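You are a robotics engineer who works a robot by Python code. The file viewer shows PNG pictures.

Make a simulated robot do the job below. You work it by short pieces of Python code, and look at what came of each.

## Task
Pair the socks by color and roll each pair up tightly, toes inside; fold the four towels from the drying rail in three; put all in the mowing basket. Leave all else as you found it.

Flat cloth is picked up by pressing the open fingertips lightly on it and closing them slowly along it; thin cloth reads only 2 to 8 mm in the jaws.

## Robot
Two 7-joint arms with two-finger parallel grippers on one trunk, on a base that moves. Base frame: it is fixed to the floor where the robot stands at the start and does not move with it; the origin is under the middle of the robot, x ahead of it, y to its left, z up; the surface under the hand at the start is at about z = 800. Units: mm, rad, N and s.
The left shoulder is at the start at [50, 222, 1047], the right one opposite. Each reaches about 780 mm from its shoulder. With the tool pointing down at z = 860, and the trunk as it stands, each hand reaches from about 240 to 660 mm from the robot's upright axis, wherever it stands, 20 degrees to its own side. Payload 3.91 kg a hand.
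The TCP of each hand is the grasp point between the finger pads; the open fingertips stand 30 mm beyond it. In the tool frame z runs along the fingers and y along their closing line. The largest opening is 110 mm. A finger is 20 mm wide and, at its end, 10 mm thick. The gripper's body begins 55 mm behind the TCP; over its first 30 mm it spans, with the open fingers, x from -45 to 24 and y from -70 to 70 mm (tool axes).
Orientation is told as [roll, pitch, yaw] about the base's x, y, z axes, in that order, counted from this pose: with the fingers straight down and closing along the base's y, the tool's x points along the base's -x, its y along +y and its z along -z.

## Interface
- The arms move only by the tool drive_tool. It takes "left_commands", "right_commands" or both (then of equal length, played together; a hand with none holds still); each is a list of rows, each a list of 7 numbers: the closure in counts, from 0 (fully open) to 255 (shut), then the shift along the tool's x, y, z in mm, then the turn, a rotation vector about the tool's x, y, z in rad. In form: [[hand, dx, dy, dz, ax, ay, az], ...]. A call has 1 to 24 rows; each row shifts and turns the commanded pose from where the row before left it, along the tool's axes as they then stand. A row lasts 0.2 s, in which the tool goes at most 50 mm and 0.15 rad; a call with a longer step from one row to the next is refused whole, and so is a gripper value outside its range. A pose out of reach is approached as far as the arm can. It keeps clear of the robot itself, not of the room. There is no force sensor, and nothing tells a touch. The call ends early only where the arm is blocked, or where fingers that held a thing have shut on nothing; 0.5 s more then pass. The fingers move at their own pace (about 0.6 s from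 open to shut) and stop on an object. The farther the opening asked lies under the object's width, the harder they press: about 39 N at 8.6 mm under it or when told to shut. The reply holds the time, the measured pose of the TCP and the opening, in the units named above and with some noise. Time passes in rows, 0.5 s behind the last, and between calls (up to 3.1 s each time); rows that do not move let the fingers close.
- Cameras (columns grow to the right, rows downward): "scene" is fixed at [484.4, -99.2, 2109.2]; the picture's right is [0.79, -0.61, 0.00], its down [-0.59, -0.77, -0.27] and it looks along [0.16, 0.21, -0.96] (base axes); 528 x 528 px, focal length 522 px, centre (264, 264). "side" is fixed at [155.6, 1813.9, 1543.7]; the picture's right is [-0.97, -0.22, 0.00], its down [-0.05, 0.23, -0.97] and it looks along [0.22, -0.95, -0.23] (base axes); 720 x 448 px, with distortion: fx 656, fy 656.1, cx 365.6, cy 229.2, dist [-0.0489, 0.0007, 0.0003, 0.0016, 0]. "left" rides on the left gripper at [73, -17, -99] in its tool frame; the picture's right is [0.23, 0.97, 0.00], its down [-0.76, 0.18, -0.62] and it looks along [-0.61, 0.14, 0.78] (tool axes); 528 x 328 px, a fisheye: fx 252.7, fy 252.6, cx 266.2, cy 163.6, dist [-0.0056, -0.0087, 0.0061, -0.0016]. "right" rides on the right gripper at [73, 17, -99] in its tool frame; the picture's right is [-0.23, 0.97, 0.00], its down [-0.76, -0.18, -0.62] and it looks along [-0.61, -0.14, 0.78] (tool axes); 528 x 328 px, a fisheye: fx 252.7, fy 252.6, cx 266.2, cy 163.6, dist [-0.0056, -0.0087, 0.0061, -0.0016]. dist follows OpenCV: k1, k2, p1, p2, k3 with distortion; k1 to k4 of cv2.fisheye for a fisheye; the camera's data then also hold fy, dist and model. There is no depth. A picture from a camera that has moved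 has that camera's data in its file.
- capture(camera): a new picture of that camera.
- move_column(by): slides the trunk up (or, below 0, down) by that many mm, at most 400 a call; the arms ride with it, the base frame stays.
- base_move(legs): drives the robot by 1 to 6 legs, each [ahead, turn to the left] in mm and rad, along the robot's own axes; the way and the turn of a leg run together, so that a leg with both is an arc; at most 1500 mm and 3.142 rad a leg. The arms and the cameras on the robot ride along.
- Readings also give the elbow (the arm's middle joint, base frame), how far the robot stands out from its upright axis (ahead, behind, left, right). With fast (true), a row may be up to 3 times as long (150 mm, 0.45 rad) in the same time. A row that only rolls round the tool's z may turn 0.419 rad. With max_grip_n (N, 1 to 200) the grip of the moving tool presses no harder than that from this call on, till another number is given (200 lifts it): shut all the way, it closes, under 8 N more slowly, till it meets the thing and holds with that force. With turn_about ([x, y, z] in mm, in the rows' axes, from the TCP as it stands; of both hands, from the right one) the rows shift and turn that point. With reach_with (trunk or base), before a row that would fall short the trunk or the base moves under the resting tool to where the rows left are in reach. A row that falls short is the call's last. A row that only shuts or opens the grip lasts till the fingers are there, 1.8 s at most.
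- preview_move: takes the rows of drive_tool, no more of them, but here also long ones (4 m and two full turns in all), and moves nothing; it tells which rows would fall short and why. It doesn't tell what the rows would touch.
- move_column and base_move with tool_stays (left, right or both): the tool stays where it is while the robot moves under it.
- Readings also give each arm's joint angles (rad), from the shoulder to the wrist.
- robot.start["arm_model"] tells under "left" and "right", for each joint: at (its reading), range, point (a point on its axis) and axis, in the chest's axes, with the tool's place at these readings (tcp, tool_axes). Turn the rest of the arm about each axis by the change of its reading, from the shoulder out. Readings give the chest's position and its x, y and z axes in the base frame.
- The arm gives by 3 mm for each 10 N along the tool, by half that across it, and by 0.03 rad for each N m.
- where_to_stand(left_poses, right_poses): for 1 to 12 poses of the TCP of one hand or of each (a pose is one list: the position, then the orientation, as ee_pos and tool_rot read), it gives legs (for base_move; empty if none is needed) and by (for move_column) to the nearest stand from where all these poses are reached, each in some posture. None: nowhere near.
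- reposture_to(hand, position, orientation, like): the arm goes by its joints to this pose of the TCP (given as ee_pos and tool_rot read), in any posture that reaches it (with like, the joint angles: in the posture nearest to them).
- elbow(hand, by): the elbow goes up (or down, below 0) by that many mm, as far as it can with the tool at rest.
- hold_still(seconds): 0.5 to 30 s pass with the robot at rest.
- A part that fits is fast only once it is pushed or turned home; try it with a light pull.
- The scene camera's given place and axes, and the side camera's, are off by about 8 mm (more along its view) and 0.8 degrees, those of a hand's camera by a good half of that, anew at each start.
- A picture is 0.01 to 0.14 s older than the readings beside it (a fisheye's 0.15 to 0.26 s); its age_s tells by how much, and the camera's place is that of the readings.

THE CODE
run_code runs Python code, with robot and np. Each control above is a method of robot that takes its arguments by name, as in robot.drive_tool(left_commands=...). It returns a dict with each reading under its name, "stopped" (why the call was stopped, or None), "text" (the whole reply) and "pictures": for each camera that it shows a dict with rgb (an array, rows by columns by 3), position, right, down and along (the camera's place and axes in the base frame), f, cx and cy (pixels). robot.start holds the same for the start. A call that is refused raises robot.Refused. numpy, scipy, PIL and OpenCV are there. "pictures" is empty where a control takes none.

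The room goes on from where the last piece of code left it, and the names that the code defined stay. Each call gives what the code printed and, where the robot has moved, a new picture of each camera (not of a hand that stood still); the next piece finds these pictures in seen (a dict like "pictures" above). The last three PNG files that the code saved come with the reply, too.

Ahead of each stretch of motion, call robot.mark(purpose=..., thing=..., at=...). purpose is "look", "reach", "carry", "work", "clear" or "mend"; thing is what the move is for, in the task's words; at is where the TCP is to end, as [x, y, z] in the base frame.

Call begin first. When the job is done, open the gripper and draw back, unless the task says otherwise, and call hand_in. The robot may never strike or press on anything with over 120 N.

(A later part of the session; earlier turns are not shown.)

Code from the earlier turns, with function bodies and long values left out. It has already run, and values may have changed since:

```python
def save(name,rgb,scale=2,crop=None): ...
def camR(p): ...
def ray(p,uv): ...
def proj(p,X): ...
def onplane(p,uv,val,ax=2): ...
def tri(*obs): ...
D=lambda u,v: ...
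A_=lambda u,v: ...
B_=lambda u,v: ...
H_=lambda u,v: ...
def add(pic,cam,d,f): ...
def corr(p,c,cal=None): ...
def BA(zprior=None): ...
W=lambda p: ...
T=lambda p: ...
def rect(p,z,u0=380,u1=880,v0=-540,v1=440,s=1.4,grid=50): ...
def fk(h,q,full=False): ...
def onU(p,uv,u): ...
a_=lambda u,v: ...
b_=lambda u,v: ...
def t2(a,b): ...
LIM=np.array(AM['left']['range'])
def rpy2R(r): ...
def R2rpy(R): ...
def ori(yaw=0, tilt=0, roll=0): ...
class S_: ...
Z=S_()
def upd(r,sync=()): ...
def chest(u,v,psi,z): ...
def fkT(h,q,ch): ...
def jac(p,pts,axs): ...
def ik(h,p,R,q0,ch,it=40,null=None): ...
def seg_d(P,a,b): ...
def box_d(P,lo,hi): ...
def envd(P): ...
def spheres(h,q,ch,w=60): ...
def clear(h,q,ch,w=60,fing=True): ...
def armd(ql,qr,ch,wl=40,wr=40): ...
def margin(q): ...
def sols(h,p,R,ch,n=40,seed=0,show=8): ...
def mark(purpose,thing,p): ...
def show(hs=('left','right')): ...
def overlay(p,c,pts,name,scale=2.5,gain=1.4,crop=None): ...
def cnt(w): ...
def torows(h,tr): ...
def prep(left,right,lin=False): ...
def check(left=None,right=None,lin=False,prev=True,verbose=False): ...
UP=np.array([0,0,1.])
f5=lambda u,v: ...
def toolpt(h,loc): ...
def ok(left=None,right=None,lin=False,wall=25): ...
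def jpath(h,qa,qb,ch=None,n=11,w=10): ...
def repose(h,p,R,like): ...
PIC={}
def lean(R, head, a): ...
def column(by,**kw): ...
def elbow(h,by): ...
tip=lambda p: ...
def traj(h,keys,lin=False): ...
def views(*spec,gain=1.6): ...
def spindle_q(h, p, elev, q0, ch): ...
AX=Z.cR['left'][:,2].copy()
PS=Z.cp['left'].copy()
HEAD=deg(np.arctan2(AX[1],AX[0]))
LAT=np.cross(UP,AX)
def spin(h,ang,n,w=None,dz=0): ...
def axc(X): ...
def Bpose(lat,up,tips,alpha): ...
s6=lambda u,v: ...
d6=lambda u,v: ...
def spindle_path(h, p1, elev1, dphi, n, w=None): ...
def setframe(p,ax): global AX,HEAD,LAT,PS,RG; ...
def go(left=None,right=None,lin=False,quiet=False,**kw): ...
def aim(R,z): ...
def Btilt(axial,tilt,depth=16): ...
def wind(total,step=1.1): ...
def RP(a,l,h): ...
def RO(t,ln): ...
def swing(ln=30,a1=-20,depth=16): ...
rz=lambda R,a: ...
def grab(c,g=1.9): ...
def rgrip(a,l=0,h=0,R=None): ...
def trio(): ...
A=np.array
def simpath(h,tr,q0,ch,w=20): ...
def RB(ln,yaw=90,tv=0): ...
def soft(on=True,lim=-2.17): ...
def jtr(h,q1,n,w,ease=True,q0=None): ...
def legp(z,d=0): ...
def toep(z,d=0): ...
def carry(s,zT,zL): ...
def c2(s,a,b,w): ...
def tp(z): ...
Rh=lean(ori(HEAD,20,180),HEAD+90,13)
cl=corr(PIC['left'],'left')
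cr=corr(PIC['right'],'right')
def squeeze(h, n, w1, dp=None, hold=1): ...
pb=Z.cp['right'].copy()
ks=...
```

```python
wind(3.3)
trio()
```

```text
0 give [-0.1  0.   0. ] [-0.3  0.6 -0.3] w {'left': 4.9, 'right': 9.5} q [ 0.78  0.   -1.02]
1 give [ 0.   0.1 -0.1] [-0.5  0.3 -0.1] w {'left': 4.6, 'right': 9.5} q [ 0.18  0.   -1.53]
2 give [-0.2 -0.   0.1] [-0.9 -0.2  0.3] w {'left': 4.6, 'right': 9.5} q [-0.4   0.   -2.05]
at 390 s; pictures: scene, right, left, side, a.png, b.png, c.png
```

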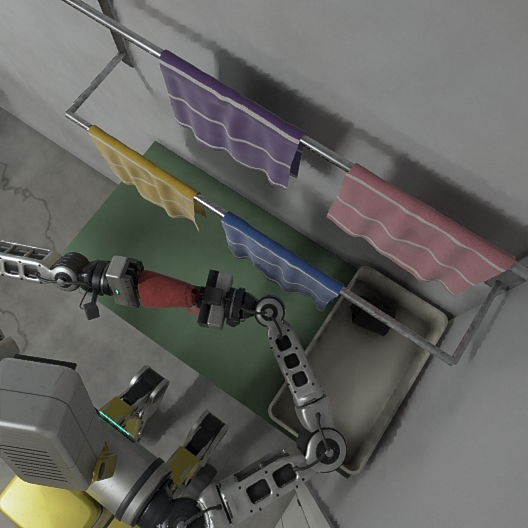

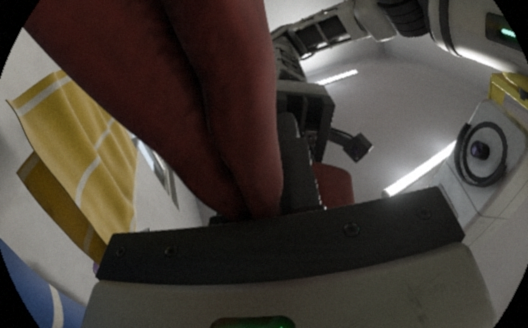

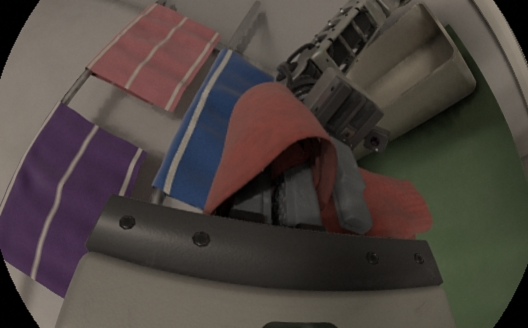

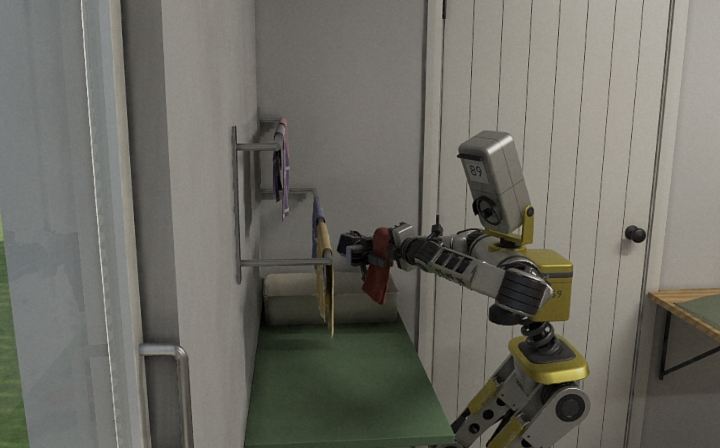

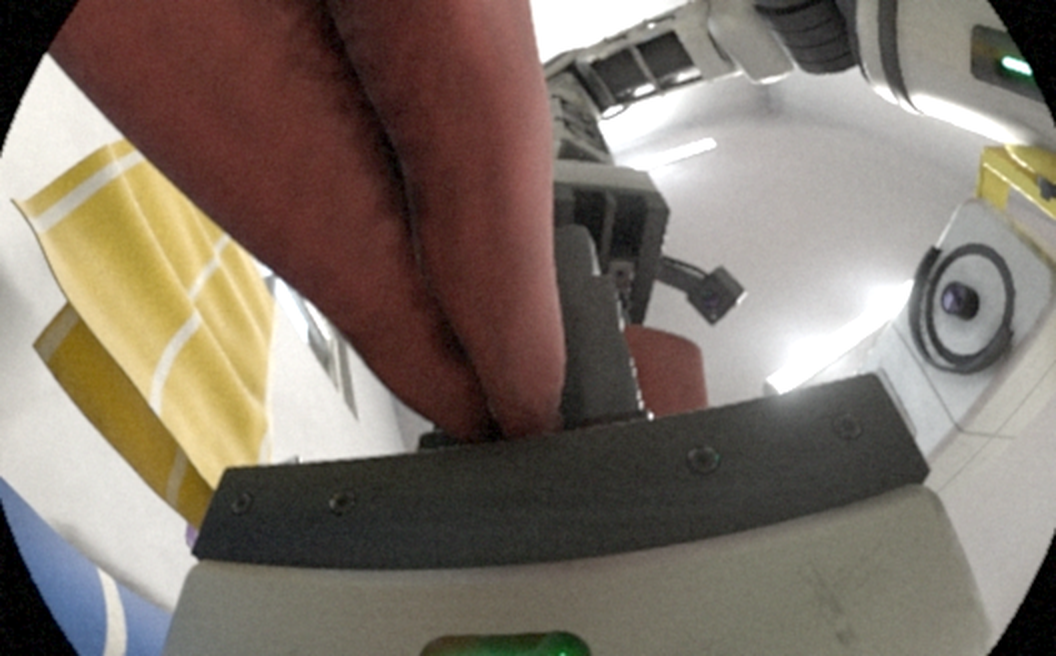

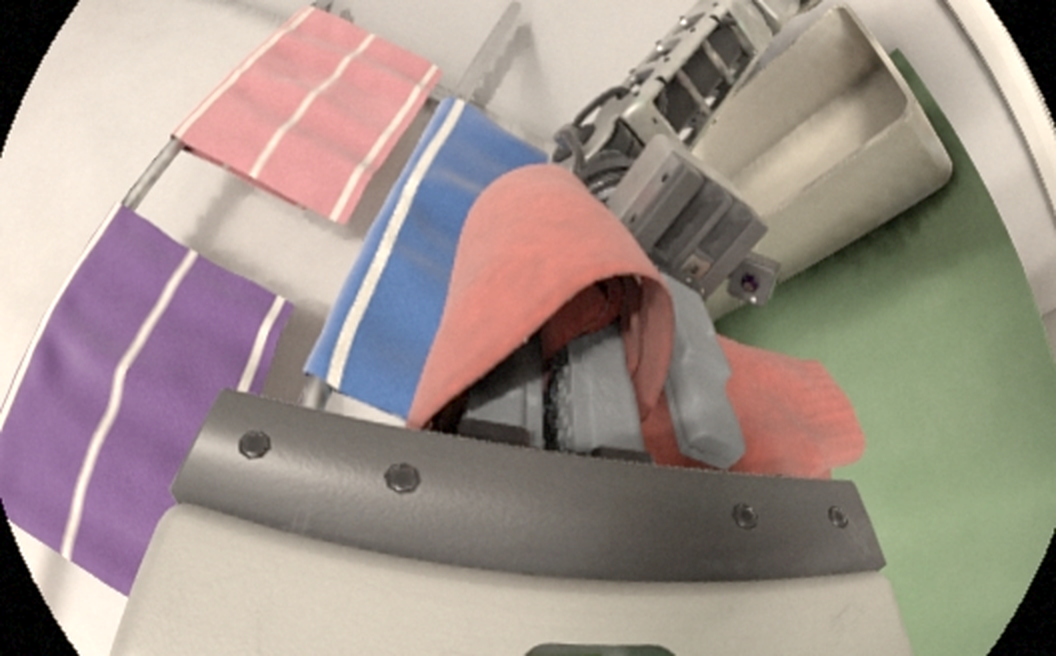

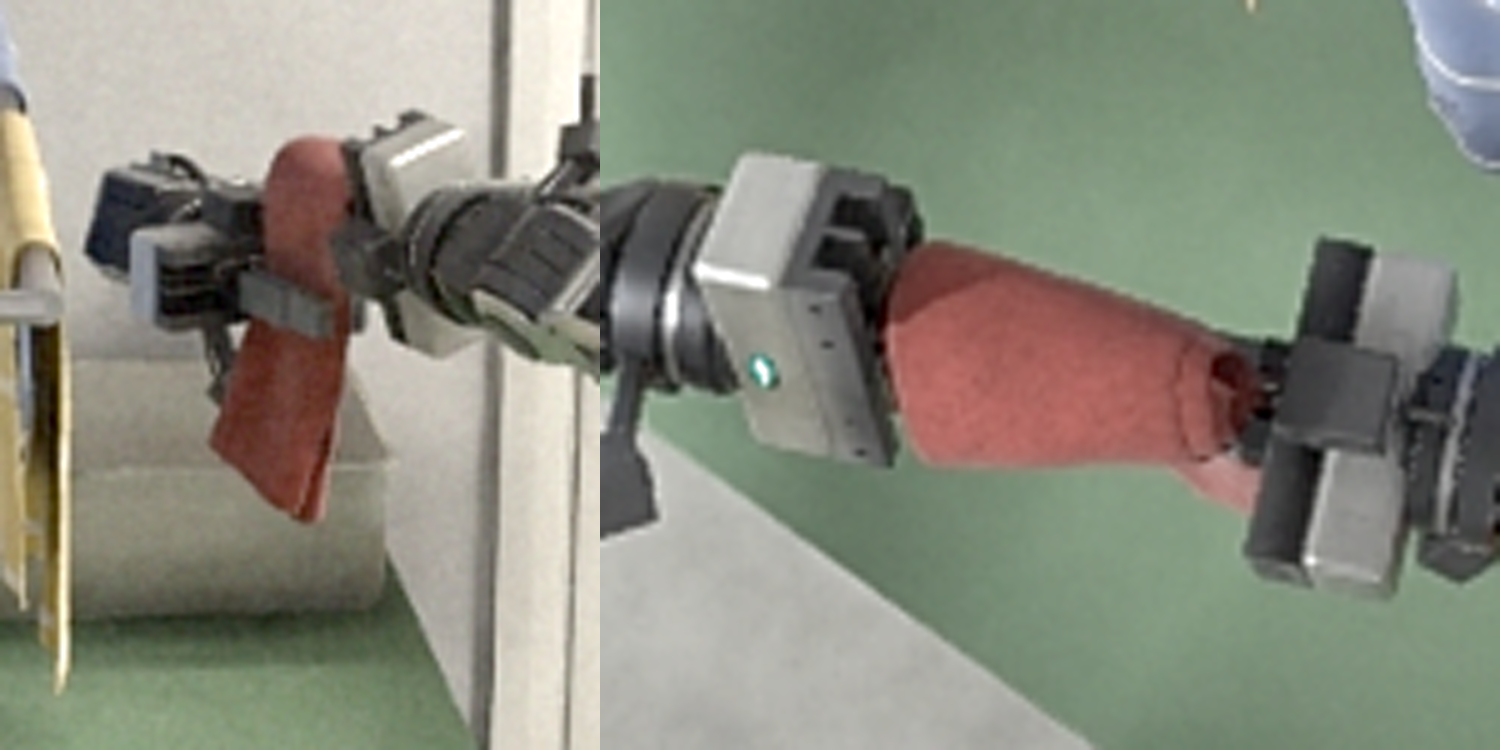

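```python
wind(3.0)
trio()
```

```text
0 give [ 0.1  0.1 -0.1] [-0.7  0.   0.8] w {'left': 4.6, 'right': 9.5} q [-0.93 -0.   -2.51]
1 give [ 0.1 -0.  -0.1] [-0.7 -0.4  0.3] w {'left': 4.6, 'right': 9.5} q [-1.48  0.   -2.96]
2 give [ 0.2  0.  -0.1] [-0.3 -0.3 -0.3] w {'left': 4.2, 'right': 9.5} q [-2.42  0.   -3.03]
at 395 s; pictures: scene, left, side, a.png, b.png, c.png
```

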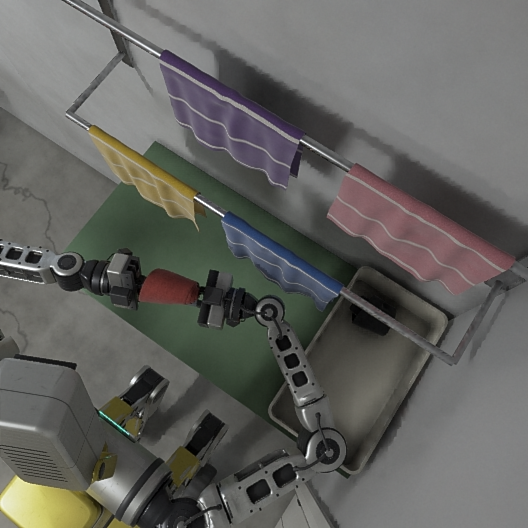

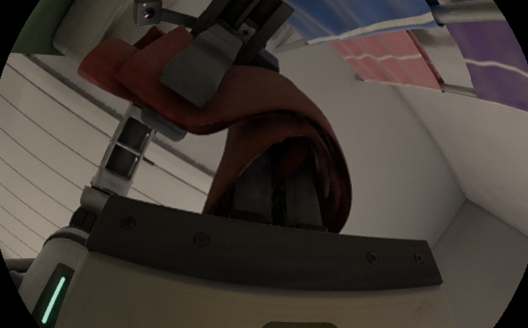

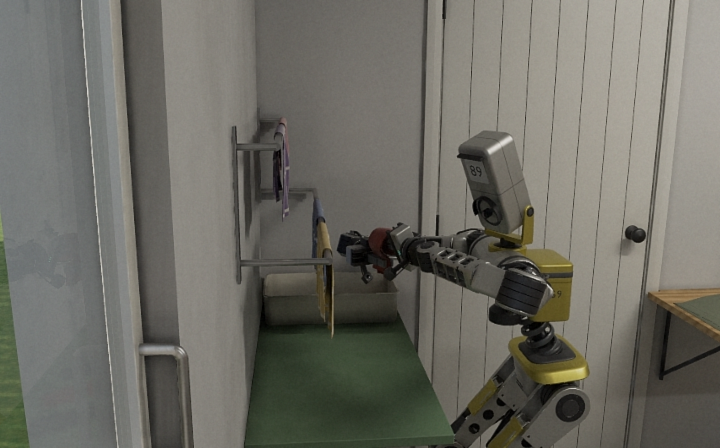

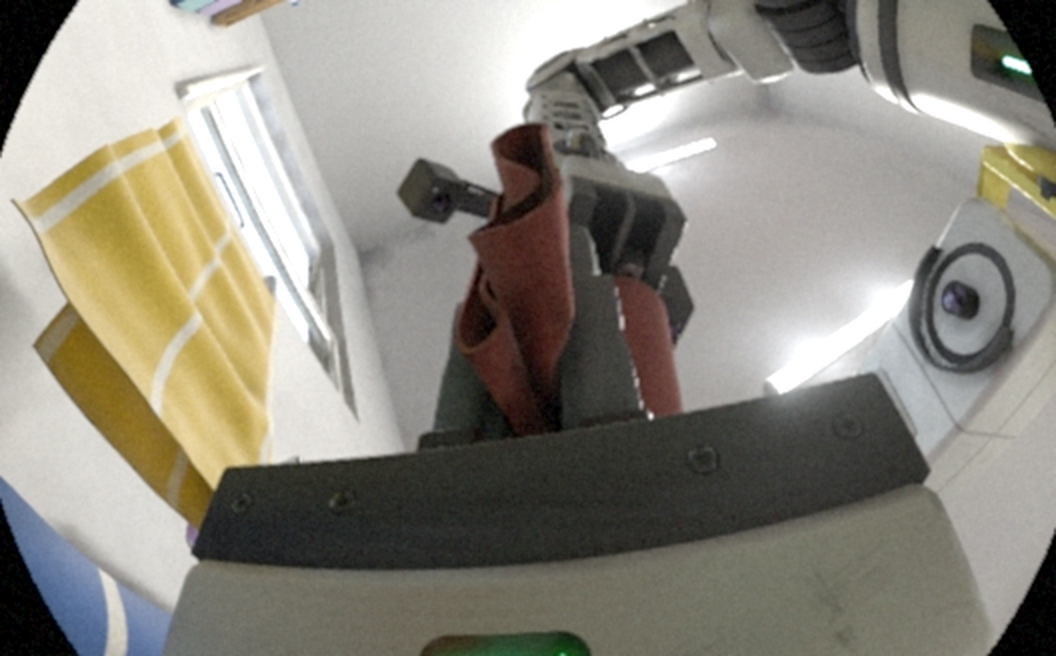

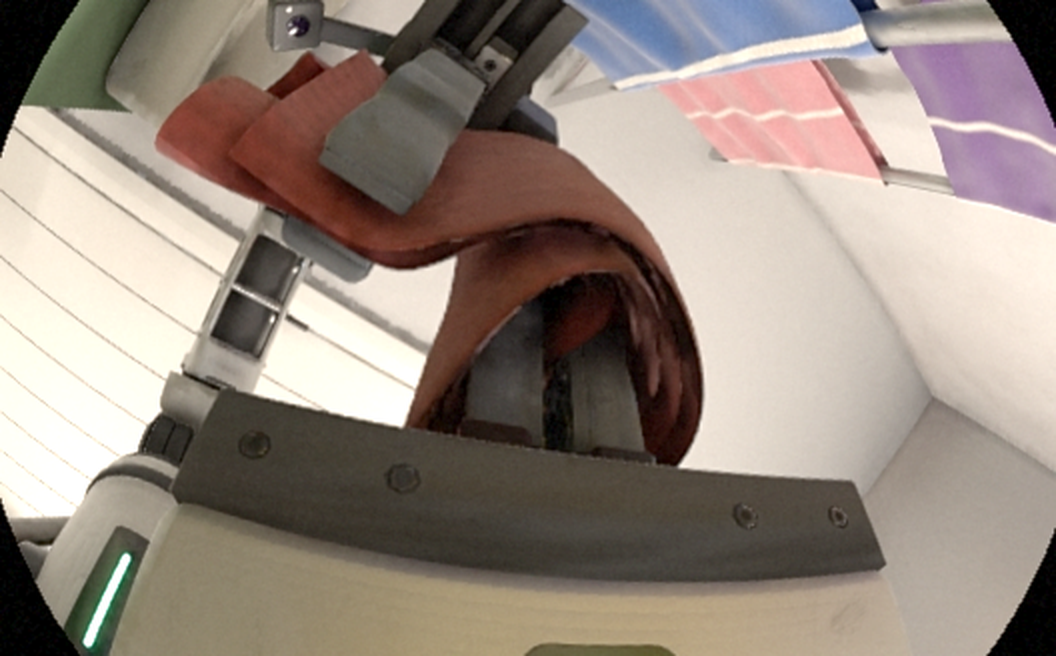

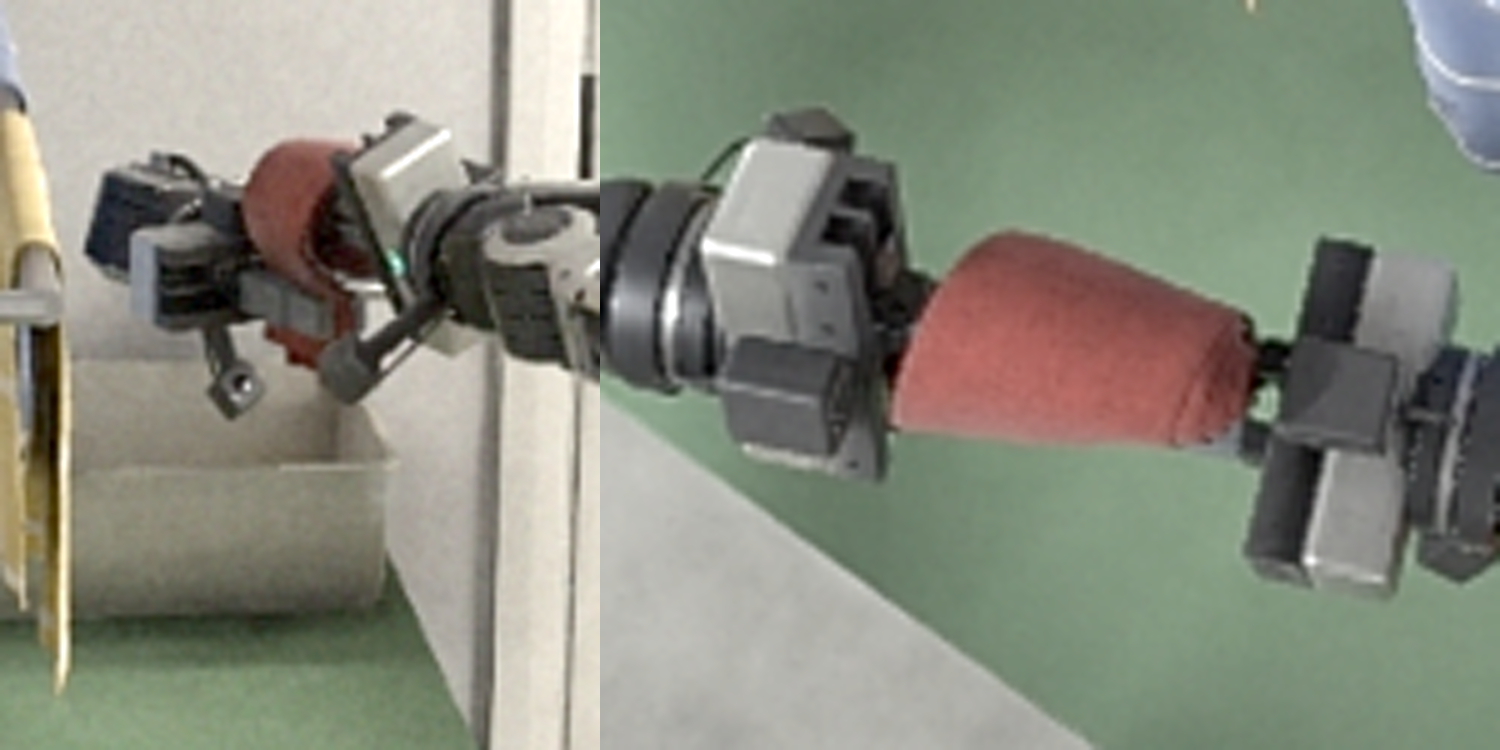

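```python
Rr=RO(0,9)
ku=[(3,RP(-11,6,-57),RO(90,0),96),(6,RP(-2,4,-24),RO(76,0),102),(10,RP(6,3,7),RO(50,2),102),(14,RP(10,3,16),RO(24,5),96),(18,rgrip(13,2,-2),Rr,76)]
ok(None,ku)
mark('reach','red sock roll',ku[-1][1])
go(None,ku)
trio()
```

```text
right n 18 step 14 mm 0.114 rad ikerr 0.0 marg 0.07 q [ 2.38 -0.03 -1.86  0.97 -0.65  1.93  2.16] elb [ 381. -218. 1257.] {'blue': (22, 5)}
arm-arm 28
every row is in reach
right p [ 522.7  -10.5 1150. ] err [ 0.3 -0.5  1.1] [-0.004 -0.002 -0.003] w 75.2 q [ 2.33 -0.02 -1.76  0.96 -0.73  1.97  2.2 ] elb [ 390. -222. 1248.]
chest [ 124.8  -21.6 1045.8] psi -0.8 t 400.8 stopped None
at 401 s; pictures: scene, right, side, a.png, b.png, c.png
```

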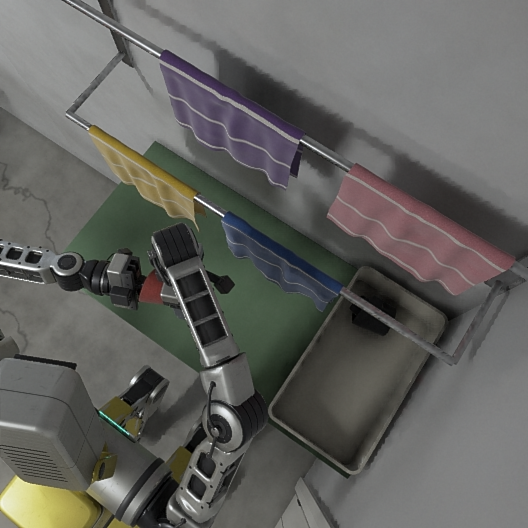

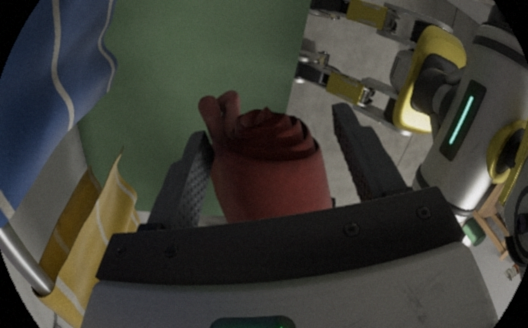

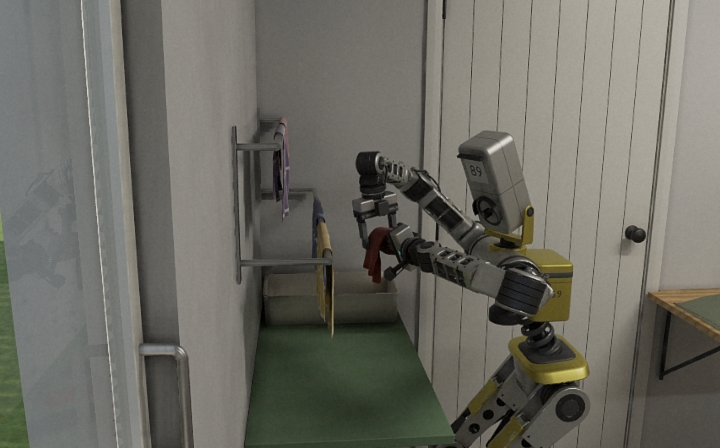

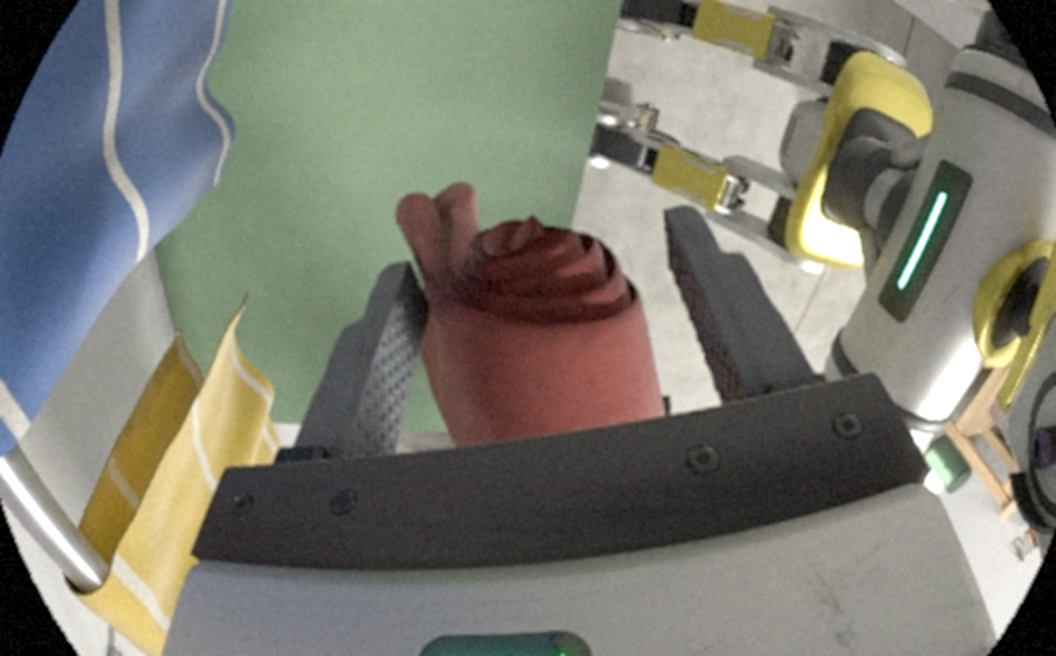

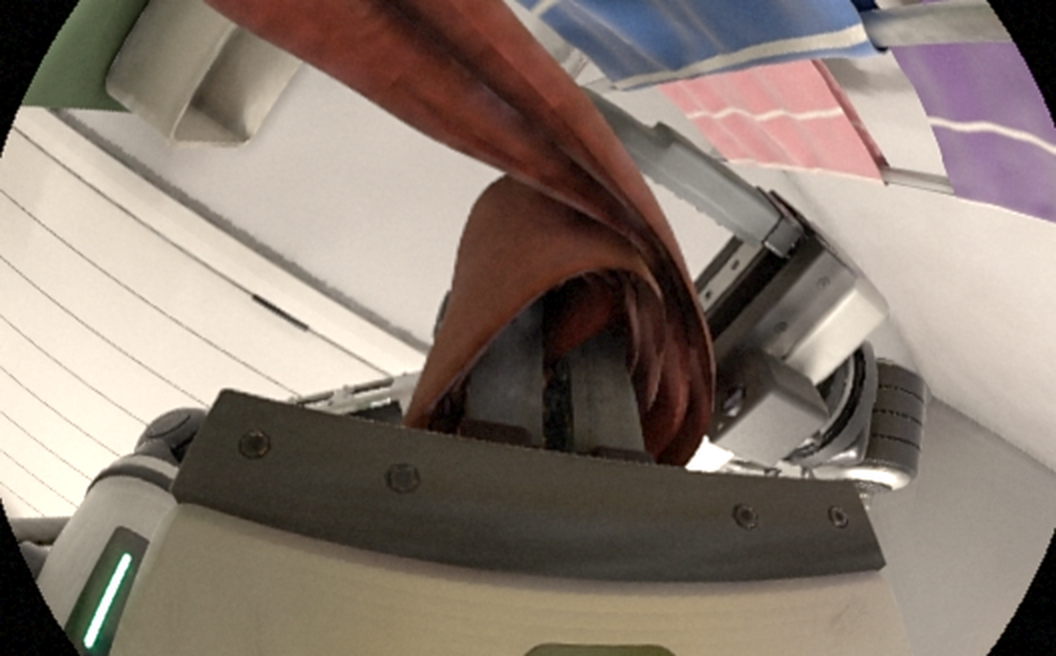

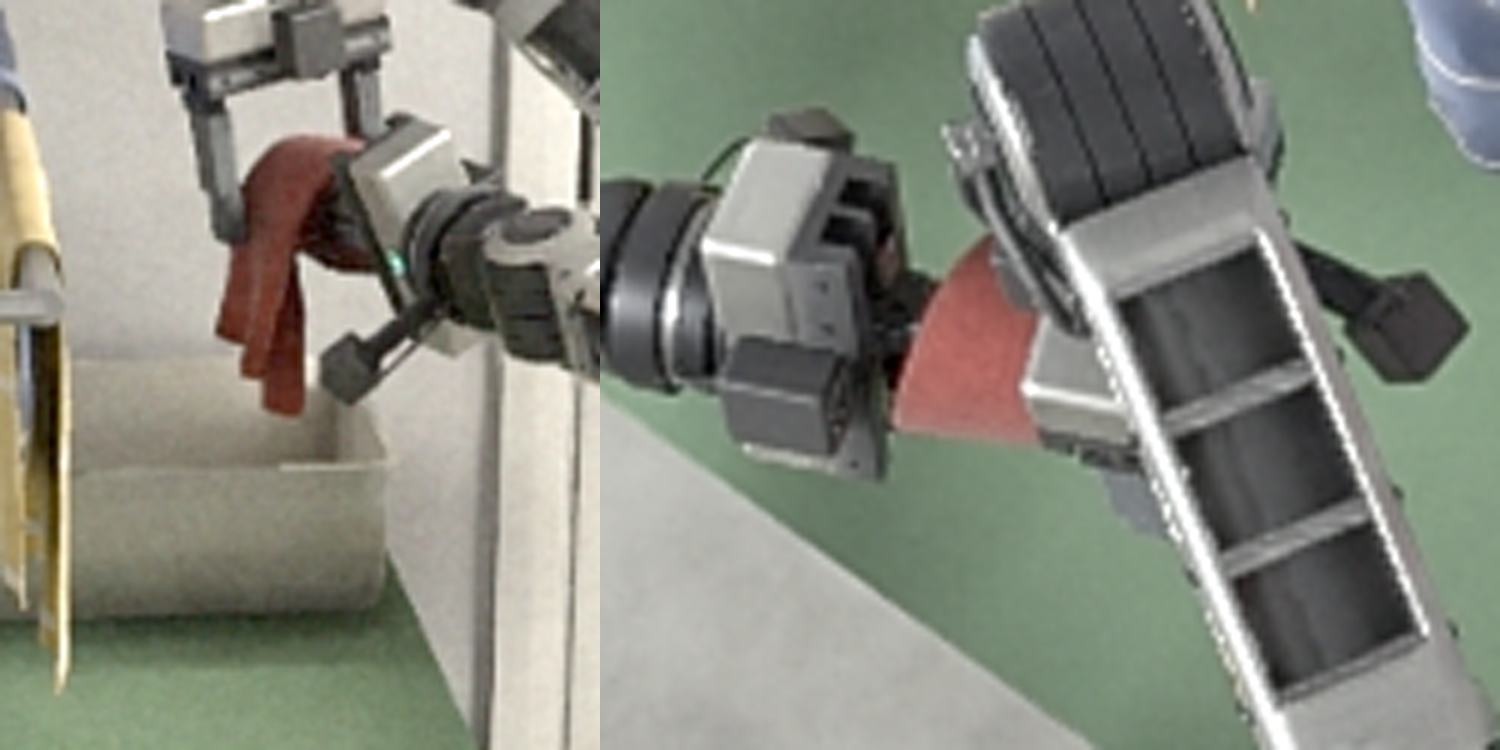

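```python
go(None,squeeze('right',5,0,dp=-1*AX+1.5*Rr[:,2],hold=4),max_grip_n=25)
pr=Z.cp['right'].copy()
mark('work','red sock roll',pr+100*AX)
go(squeeze('left',2,9,hold=1),None,quiet=True)
go(None,[(7,pr+36*AX,None,0)],lin=True)
show(('left',))
trio()
```

```text
right p [ 522.1  -10.6 1148.1] err [ 0.3 -1.4  0.7] [-0.003 -0.001 -0.001] w 31.2 q [ 2.33 -0.02 -1.76  0.98 -0.74  1.96  2.2 ] elb [ 391. -223. 1247.]
chest [ 124.7  -21.5 1045.8] psi -0.8 t 404.3 stopped None
right p [ 536.5  -42.3 1147.2] err [ 0.4  0.  -0.2] [-0.004  0.     0.001] w 13.7 q [ 2.35  0.05 -1.85  1.   -0.71  1.96  2.12] elb [ 387. -242. 1252.]
chest [ 124.7  -21.5 1045.4] psi -0.8 t 407.8 stopped None
left p [ 502.    27.2 1140.1] err [-0.3 -0.2  0.1] [ 0.004 -0.001 -0.   ] w 9.1 q [ 2.28  1.13 -1.95  2.34 -2.42 -0.   -3.03] elb [ 296.  459. 1134.]
chest [ 124.7  -21.5 1045.4] psi -0.8 t 407.8 stopped None
at 410 s; pictures: scene, right, left, side, a.png, b.png, c.png
```

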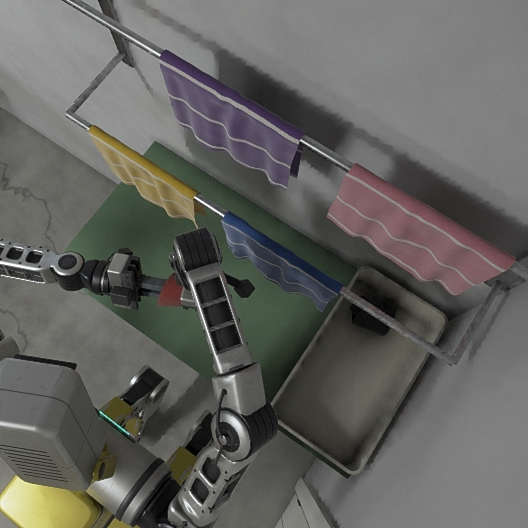

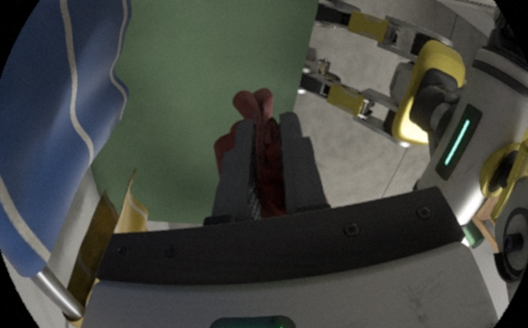

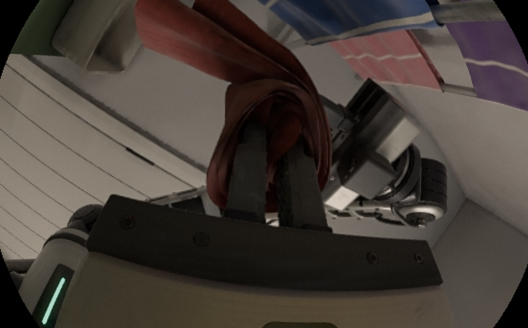

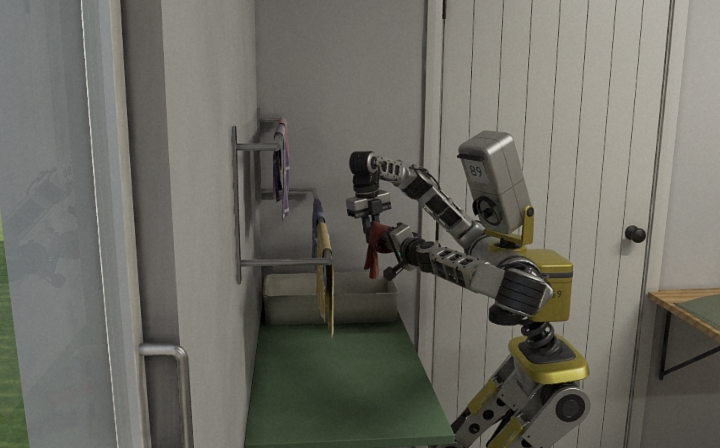

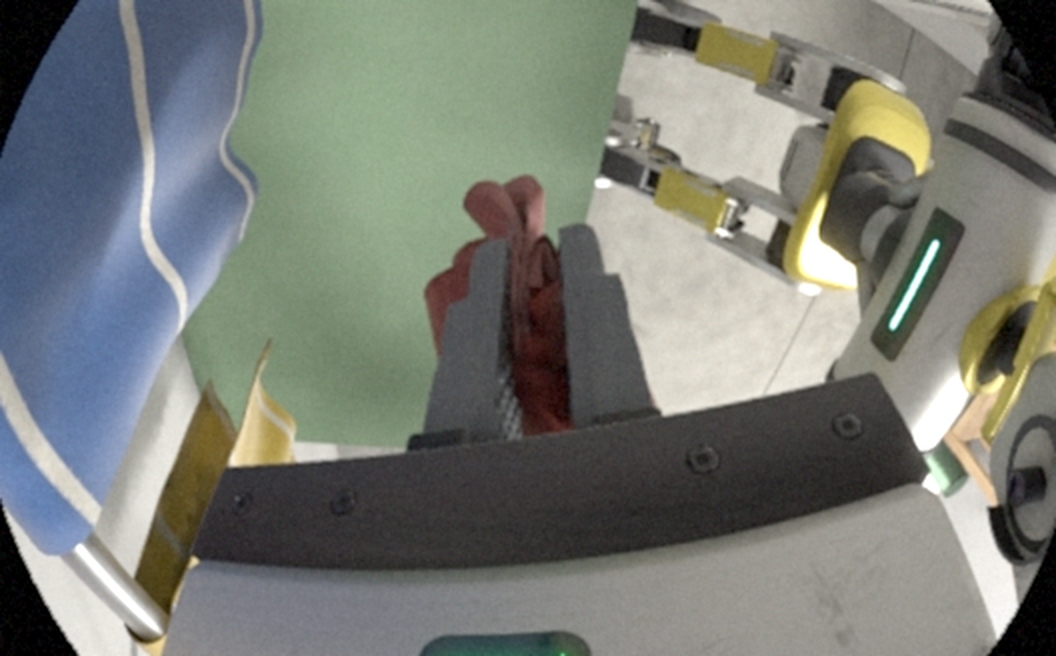

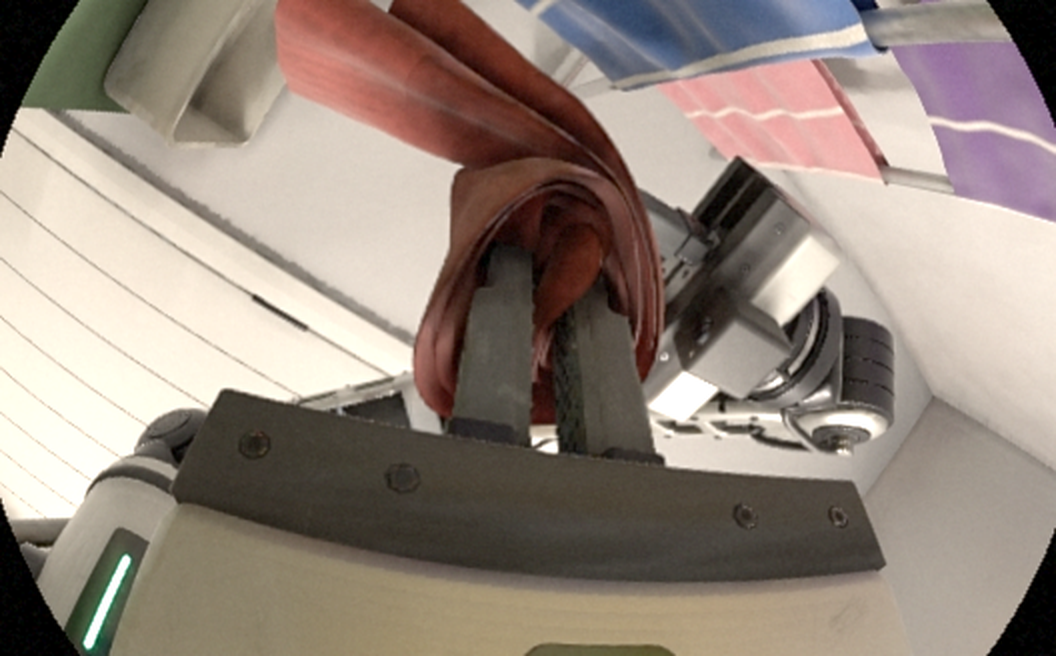

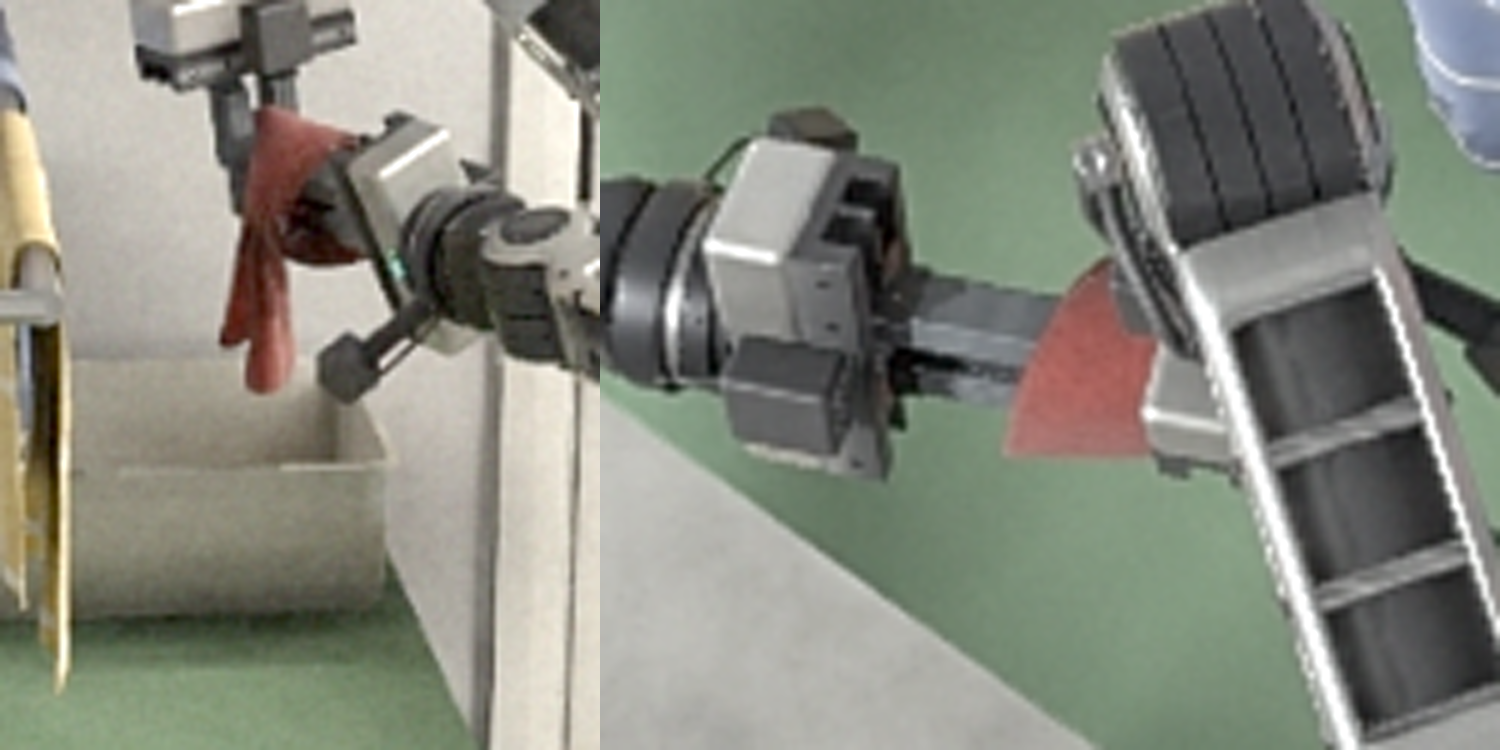

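```python
def RC(tv,ln=0,yaw=0): return lean(lean(ori(yaw,0,0),-90,tv),0,ln)   # yaw 0: camera toward -u
pr=Z.cp['right'].copy(); y0=HEAD+180
k1=[(7,pr+66*AX,Z.cR['right'],0),(10,A([545,-165,1125.]),ori(y0+14,0,0),0)]
t1=traj('right',k1,False)
n=14; t2=[]
for i in range(1,n+1):
    s=i/n; t2.append((A([545,-165,1125.])+s*A([-8,-70,-70.]),lean(ori(y0+14+(360-y0-14)*s,0,0),-90,8*s),0))
base=(Z.cp['right'],Z.cR['right']); Z.cp['right'],Z.cR['right']=t2[-1][:2]
k3=[(3,A([555,-315,1005.]),RC(19,-2),0),(6,A([600,-362,955.]),RC(22,2),0),(9,A([665,-385,915.]),RC(22,4),0),(12,A([716,-412,888.]),RC(27,3),0),(15,A([728,-440,853.]),RC(35,0),0)]
t3=traj('right',k3,False); Z.cp['right'],Z.cR['right']=base
soft(); check(None,t1+t2+t3,prev=False,verbose=True); soft(False)
```

```text
1 right [ 539.  -48. 1147.] [ 2.35  0.06 -1.85  1.01 -0.72  1.95  2.11] [ 388. -247. 1251.]
2 right [ 543.  -54. 1147.] [ 2.35  0.07 -1.85  1.   -0.73  1.96  2.09] [ 388. -250. 1250.]
3 right [ 548.  -62. 1147.] [ 2.34  0.08 -1.86  0.99 -0.74  1.97  2.07] [ 389. -253. 1249.]
4 right [ 554.  -70. 1147.] [ 2.34  0.1  -1.87  0.99 -0.75  1.97  2.05] [ 390. -257. 1248.]
5 right [ 558.  -80. 1147.] [ 2.33  0.11 -1.87  0.99 -0.76  1.98  2.03] [ 391. -262. 1247.]
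6 right [ 561.  -91. 1147.] [ 2.33  0.14 -1.88  1.   -0.77  1.98  2.01] [ 391. -270. 1246.]
7 right [ 562. -103. 1147.] [ 2.34  0.17 -1.89  1.02 -0.78  1.98  2.  ] [ 389. -279. 1246.]
8 right [ 558. -122. 1142.] [ 2.35  0.27 -1.87  1.16 -0.82  1.92  1.94] [ 381. -310. 1247.]
9 right [ 551. -147. 1132.] [ 2.37  0.4  -1.86  1.32 -0.86  1.85  1.88] [ 370. -346. 1243.]
10 right [ 545. -165. 1125.] [ 2.38  0.5  -1.85  1.44 -0.89  1.8   1.82] [ 360. -373. 1237.]
11 right [ 544. -170. 1120.] [ 2.34  0.52 -1.8   1.46 -0.93  1.82  1.55] [ 364. -379. 1229.]
12 right [ 544. -175. 1115.] [ 2.31  0.54 -1.76  1.48 -0.97  1.84  1.28] [ 368. -384. 1221.]
13 right [ 543. -180. 1110.] [ 2.27  0.56 -1.72  1.5  -1.01  1.86  1.  ] [ 372. -389. 1213.]
14 right [ 543. -185. 1105.] [ 2.24  0.58 -1.68  1.52 -1.04  1.89  0.73] [ 375. -394. 1205.]
15 right [ 542. -190. 1100.] [ 2.21  0.6  -1.64  1.54 -1.07  1.91  0.45] [ 377. -398. 1197.]
16 right [ 542. -195. 1095.] [ 2.17  0.62 -1.61  1.56 -1.1   1.93  0.17] [ 380. -403. 1189.]
17 right [ 541. -200. 1090.] [ 2.14  0.63 -1.58  1.58 -1.13  1.95 -0.11] [ 382. -407. 1181.]
18 right [ 540. -205. 1085.] [ 2.11  0.65 -1.55  1.6  -1.16  1.96 -0.4 ] [ 383. -410. 1174.]
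19 right [ 540. -210. 1080.] [ 2.08  0.66 -1.52  1.61 -1.19  1.98 -0.68] [ 385. -414. 1167.]
20 right [ 539. -215. 1075.] [ 2.07  0.67 -1.52  1.63 -1.2   1.98 -0.98] [ 383. -418. 1164.]
21 right [ 539. -220. 1070.] [ 2.07  0.69 -1.53  1.65 -1.21  1.98 -1.27] [ 382. -421. 1161.]
22 right [ 538. -225. 1065.] [ 2.06  0.7  -1.53  1.67 -1.22  1.98 -1.56] [ 380. -425. 1159.]
23 right [ 538. -230. 1060.] [ 2.05  0.72 -1.54  1.68 -1.23  1.98 -1.86] [ 379. -428. 1156.]
24 right [ 537. -235. 1055.] [ 2.05  0.73 -1.54  1.7  -1.24  1.98 -2.15] [ 377. -432. 1153.]
25 right [ 541. -258. 1041.] [ 2.07  0.77 -1.63  1.71 -1.29  1.98 -2.21] [ 370. -439. 1153.]
26 right [ 547. -289. 1023.] [ 2.07  0.81 -1.7   1.72 -1.36  1.97 -2.29] [ 363. -449. 1148.]
27 right [ 555. -315. 1005.] [ 2.04  0.84 -1.74  1.71 -1.44  1.97 -2.35] [ 360. -455. 1139.]
28 right [ 567. -334.  988.] [ 2.02  0.87 -1.77  1.7  -1.52  1.93 -2.39] [ 357. -462. 1131.]
29 right [ 582. -350.  971.] [ 1.98  0.88 -1.8   1.67 -1.59  1.88 -2.44] [ 358. -464. 1123.]
30 right [ 600. -362.  955.] [ 1.95  0.87 -1.82  1.62 -1.65  1.82 -2.48] [ 362. -462. 1117.]
31 right [ 620. -371.  940.] [ 1.91  0.84 -1.84  1.53 -1.69  1.77 -2.52] [ 370. -457. 1111.]
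32 right [ 644. -378.  927.] [ 1.87  0.8  -1.85  1.42 -1.71  1.71 -2.57] [ 382. -448. 1106.]
33 right [ 665. -385.  915.] [ 1.83  0.76 -1.85  1.31 -1.73  1.66 -2.62] [ 392. -438. 1100.]
34 right [ 685. -394.  905.] [ 1.8   0.69 -1.87  1.18 -1.75  1.63 -2.68] [ 406. -423. 1095.]
35 right [ 704. -403.  897.] [ 1.77  0.62 -1.88  1.04 -1.77  1.6  -2.75] [ 419. -406. 1088.]
36 right [ 716. -412.  888.] [ 1.73  0.57 -1.89  0.93 -1.78  1.57 -2.8 ] [ 428. -393. 1081.]
37 right [ 722. -422.  876.] [ 1.7   0.53 -1.92  0.84 -1.81  1.55 -2.83] [ 434. -383. 1073.]
38 right [ 725. -433.  862.] [ 1.66  0.5  -1.94  0.77 -1.83  1.53 -2.86] [ 440. -373. 1064.]
39 right [ 728. -440.  853.] [ 1.63  0.46 -1.96  0.69 -1.85  1.52 -2.89] [ 445. -363. 1055.]
right n 39 step 36 mm 0.290 rad ikerr 0.1 marg 0.03 q [ 1.63  0.46 -1.96  0.69 -1.85  1.52 -2.89] elb [ 445. -363. 1055.] {'table': (25, 39), 'rwall': (-17, 29), 'rail': (27, 14), 'basket': (21, 39), 'blue': (16, 14)}
arm-arm 44
at 410 s; pictures: none, as the robot has not moved
```

```python
import time
def swivels(h,p,R,ch,q0,js=(-2.3,-2.05,-1.8,-1.55,-1.3)):
    out=[]; q,e=ik(h,p,R,q0,ch,50)
    if e>1: return out
    for j in js:
        qq=q.copy(); lim=LIM[2].copy(); LIM[2]=[j-.021,j+.021]; qq[2]=j
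        qq,e=ik(h,p,R,qq,ch,40); LIM[2]=lim
        if e<1: out.append(qq)
    return out
def score(h,p,R,ch,q0,skip=('table','yellow','blue','purple','pink'),w=10):
    best=None
    for q in swivels(h,p,R,ch,q0):
        c={k:v for k,v in clear(h,q,ch,w,False).items() if k not in skip}; k=min(c,key=c.get); m=min(margin(q).min(),q[3]-.45)
        s=min(c[k],m*200)
        if best is None or s>best[0]: best=(s,q,k,c[k],m)
    return best or (-99,np.array(q0),'unreach',0,0)
def Rbk(tv,ln):   # closing line along v, camera toward -u; lean tv toward -v, ln toward +u
    return lean(lean(ori(0,0,0),0,ln),-90,tv)
def tipT(p,R): return A(p,float)-30*R[:,2]
t0=time.time()
for (bu,bv,psi,cz) in [(125,-21,-35,1046),(125,-21,-50,1046),(185,-21,-35,1046),(185,-21,-50,1046),(185,-80,-35,1046),(185,-80,-50,1046),(225,-21,-45,1046)]:
    ch=chest(bu,bv,psi,cz); res=[]
    for v,z in ((-410,1040),(-280,910),(-395,820)):
        RL=Rbk(35,22); RR=Rbk(22,0)
        a=score('left',tipT([650,v,z],RL),RL,ch,[1.8,.2,-1.8,1.2,-1.6,1,-1.2]); b=score('right',tipT([470,v,z],RR),RR,ch,[2,.5,-2.2,1.7,-1.4,1.4,2.5])
        res.append('L %d %s %.2f | R %d %s %.2f j7 %.1f | aa %d'%(a[3],a[2],a[4],b[3],b[2],b[4],b[1][6],armd(a[1],b[1],ch,10,10)))
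    print((bu,bv,psi,cz)); [print('   ',r) for r in res]
print(time.time()-t0)
```

```text
(125, -21, -35, 1046)
    L 23 rail 0.53 | R 0 unreach 0.00 j7 2.5 | aa 74
    L 75 basket 0.75 | R 0 unreach 0.00 j7 2.5 | aa 121
    L 1 basket 0.51 | R 0 unreach 0.00 j7 2.5 | aa 55
(125, -21, -50, 1046)
    L 23 rail 0.52 | R 0 unreach 0.00 j7 2.5 | aa 179
    L 75 basket 0.49 | R 0 unreach 0.00 j7 2.5 | aa 237
    L 1 basket 0.27 | R 0 unreach 0.00 j7 2.5 | aa 188
(185, -21, -35, 1046)
    L 23 rail 0.54 | R 0 unreach 0.00 j7 2.5 | aa 39
    L 75 basket 0.58 | R 0 unreach 0.00 j7 2.5 | aa 96
    L 1 basket 0.52 | R 0 unreach 0.00 j7 2.5 | aa 28
(185, -21, -50, 1046)
    L 23 rail 0.27 | R 0 unreach 0.00 j7 2.5 | aa 131
    L 0 unreach 0.00 | R 0 unreach 0.00 j7 2.5 | aa 34
    L 1 basket 0.58 | R 0 unreach 0.00 j7 2.5 | aa 145
(185, -80, -35, 1046)
    L 23 rail 0.27 | R 0 unreach 0.00 j7 2.5 | aa 67
    L 75 basket 0.39 | R 74 rwall 0.31 j7 0.9 | aa -13
    L 1 basket 0.61 | R 0 unreach 0.00 j7 2.5 | aa 75
(185, -80, -50, 1046)
    L 23 rail 0.27 | R 0 unreach 0.00 j7 2.5 | aa 164
    L 0 unreach 0.00 | R 0 unreach 0.00 j7 2.5 | aa 34
    L 1 basket 0.47 | R 0 unreach 0.00 j7 2.5 | aa 185
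(225, -21, -45, 1046)
    L 23 rail 0.27 | R 0 unreach 0.00 j7 2.5 | aa 72
    L 0 unreach 0.00 | R 0 unreach 0.00 j7 2.5 | aa 34
    L 1 basket 0.52 | R 0 unreach 0.00 j7 2.5 | aa 79
0.6159565448760986
at 410 s; pictures: none, as the robot has not moved
```

```python
k1=[(7,pr+66*AX,lean(Z.cR['right'],HEAD+90,3),0),(10,A([545,-160,1120.]),ori(y0+14,0,0),0)]
t1=traj('right',k1,False)
n=13; t2=[]
for i in range(1,n+1):
    s=i/n; t2.append((A([545,-160,1120.])+s*A([-5,-25,-55.]),lean(ori(y0+14+(352-y0-14)*s,0,0),-70,5*s),0))
check(None,t1+t2,prev=False)
mark('carry','red sock roll',A([728,-440,850.]))
go(None,t1,quiet=True)
go(None,t2,fast=True)
elbow('right',130)
save('a.png',grab('right',1.5),2); save('b.png',grab('left',1.7),2); save('c.png',grab('side',1.6),4,(270,130,470,400))
```

```text
right n 23 step 27 mm 0.302 rad ikerr 0.1 marg 0.03 q [ 1.98  0.62 -1.42  1.66 -1.25  1.98 -1.9 ] elb [ 401. -403. 1150.] {'rail': (27, 14), 'blue': (16, 14)}
arm-arm 44
right p [ 540.4 -185.3 1065.6] err [ 0.4 -0.3  0.6] [ 0.     0.003 -0.001] w 12.5 q [ 2.19  0.62 -1.7   1.65 -1.12  1.82 -1.97] elb [ 378. -404. 1190.]
chest [ 124.7  -21.5 1045.7] psi -0.8 t 415.7 stopped None
[]
right p [ 540.4 -185.  1065.7] err [ 0.4 -0.   0.7] [ 0.001  0.003 -0.005] w 12.5 q [ 2.75  0.29 -2.55  1.65 -0.55  1.35 -2.39] elb [ 294. -321. 1306.]
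chest [ 124.7  -21.2 1045.7] psi -0.8 t 417.4 stopped None
at 419 s; pictures: scene, right, side, a.png, b.png, c.png
```

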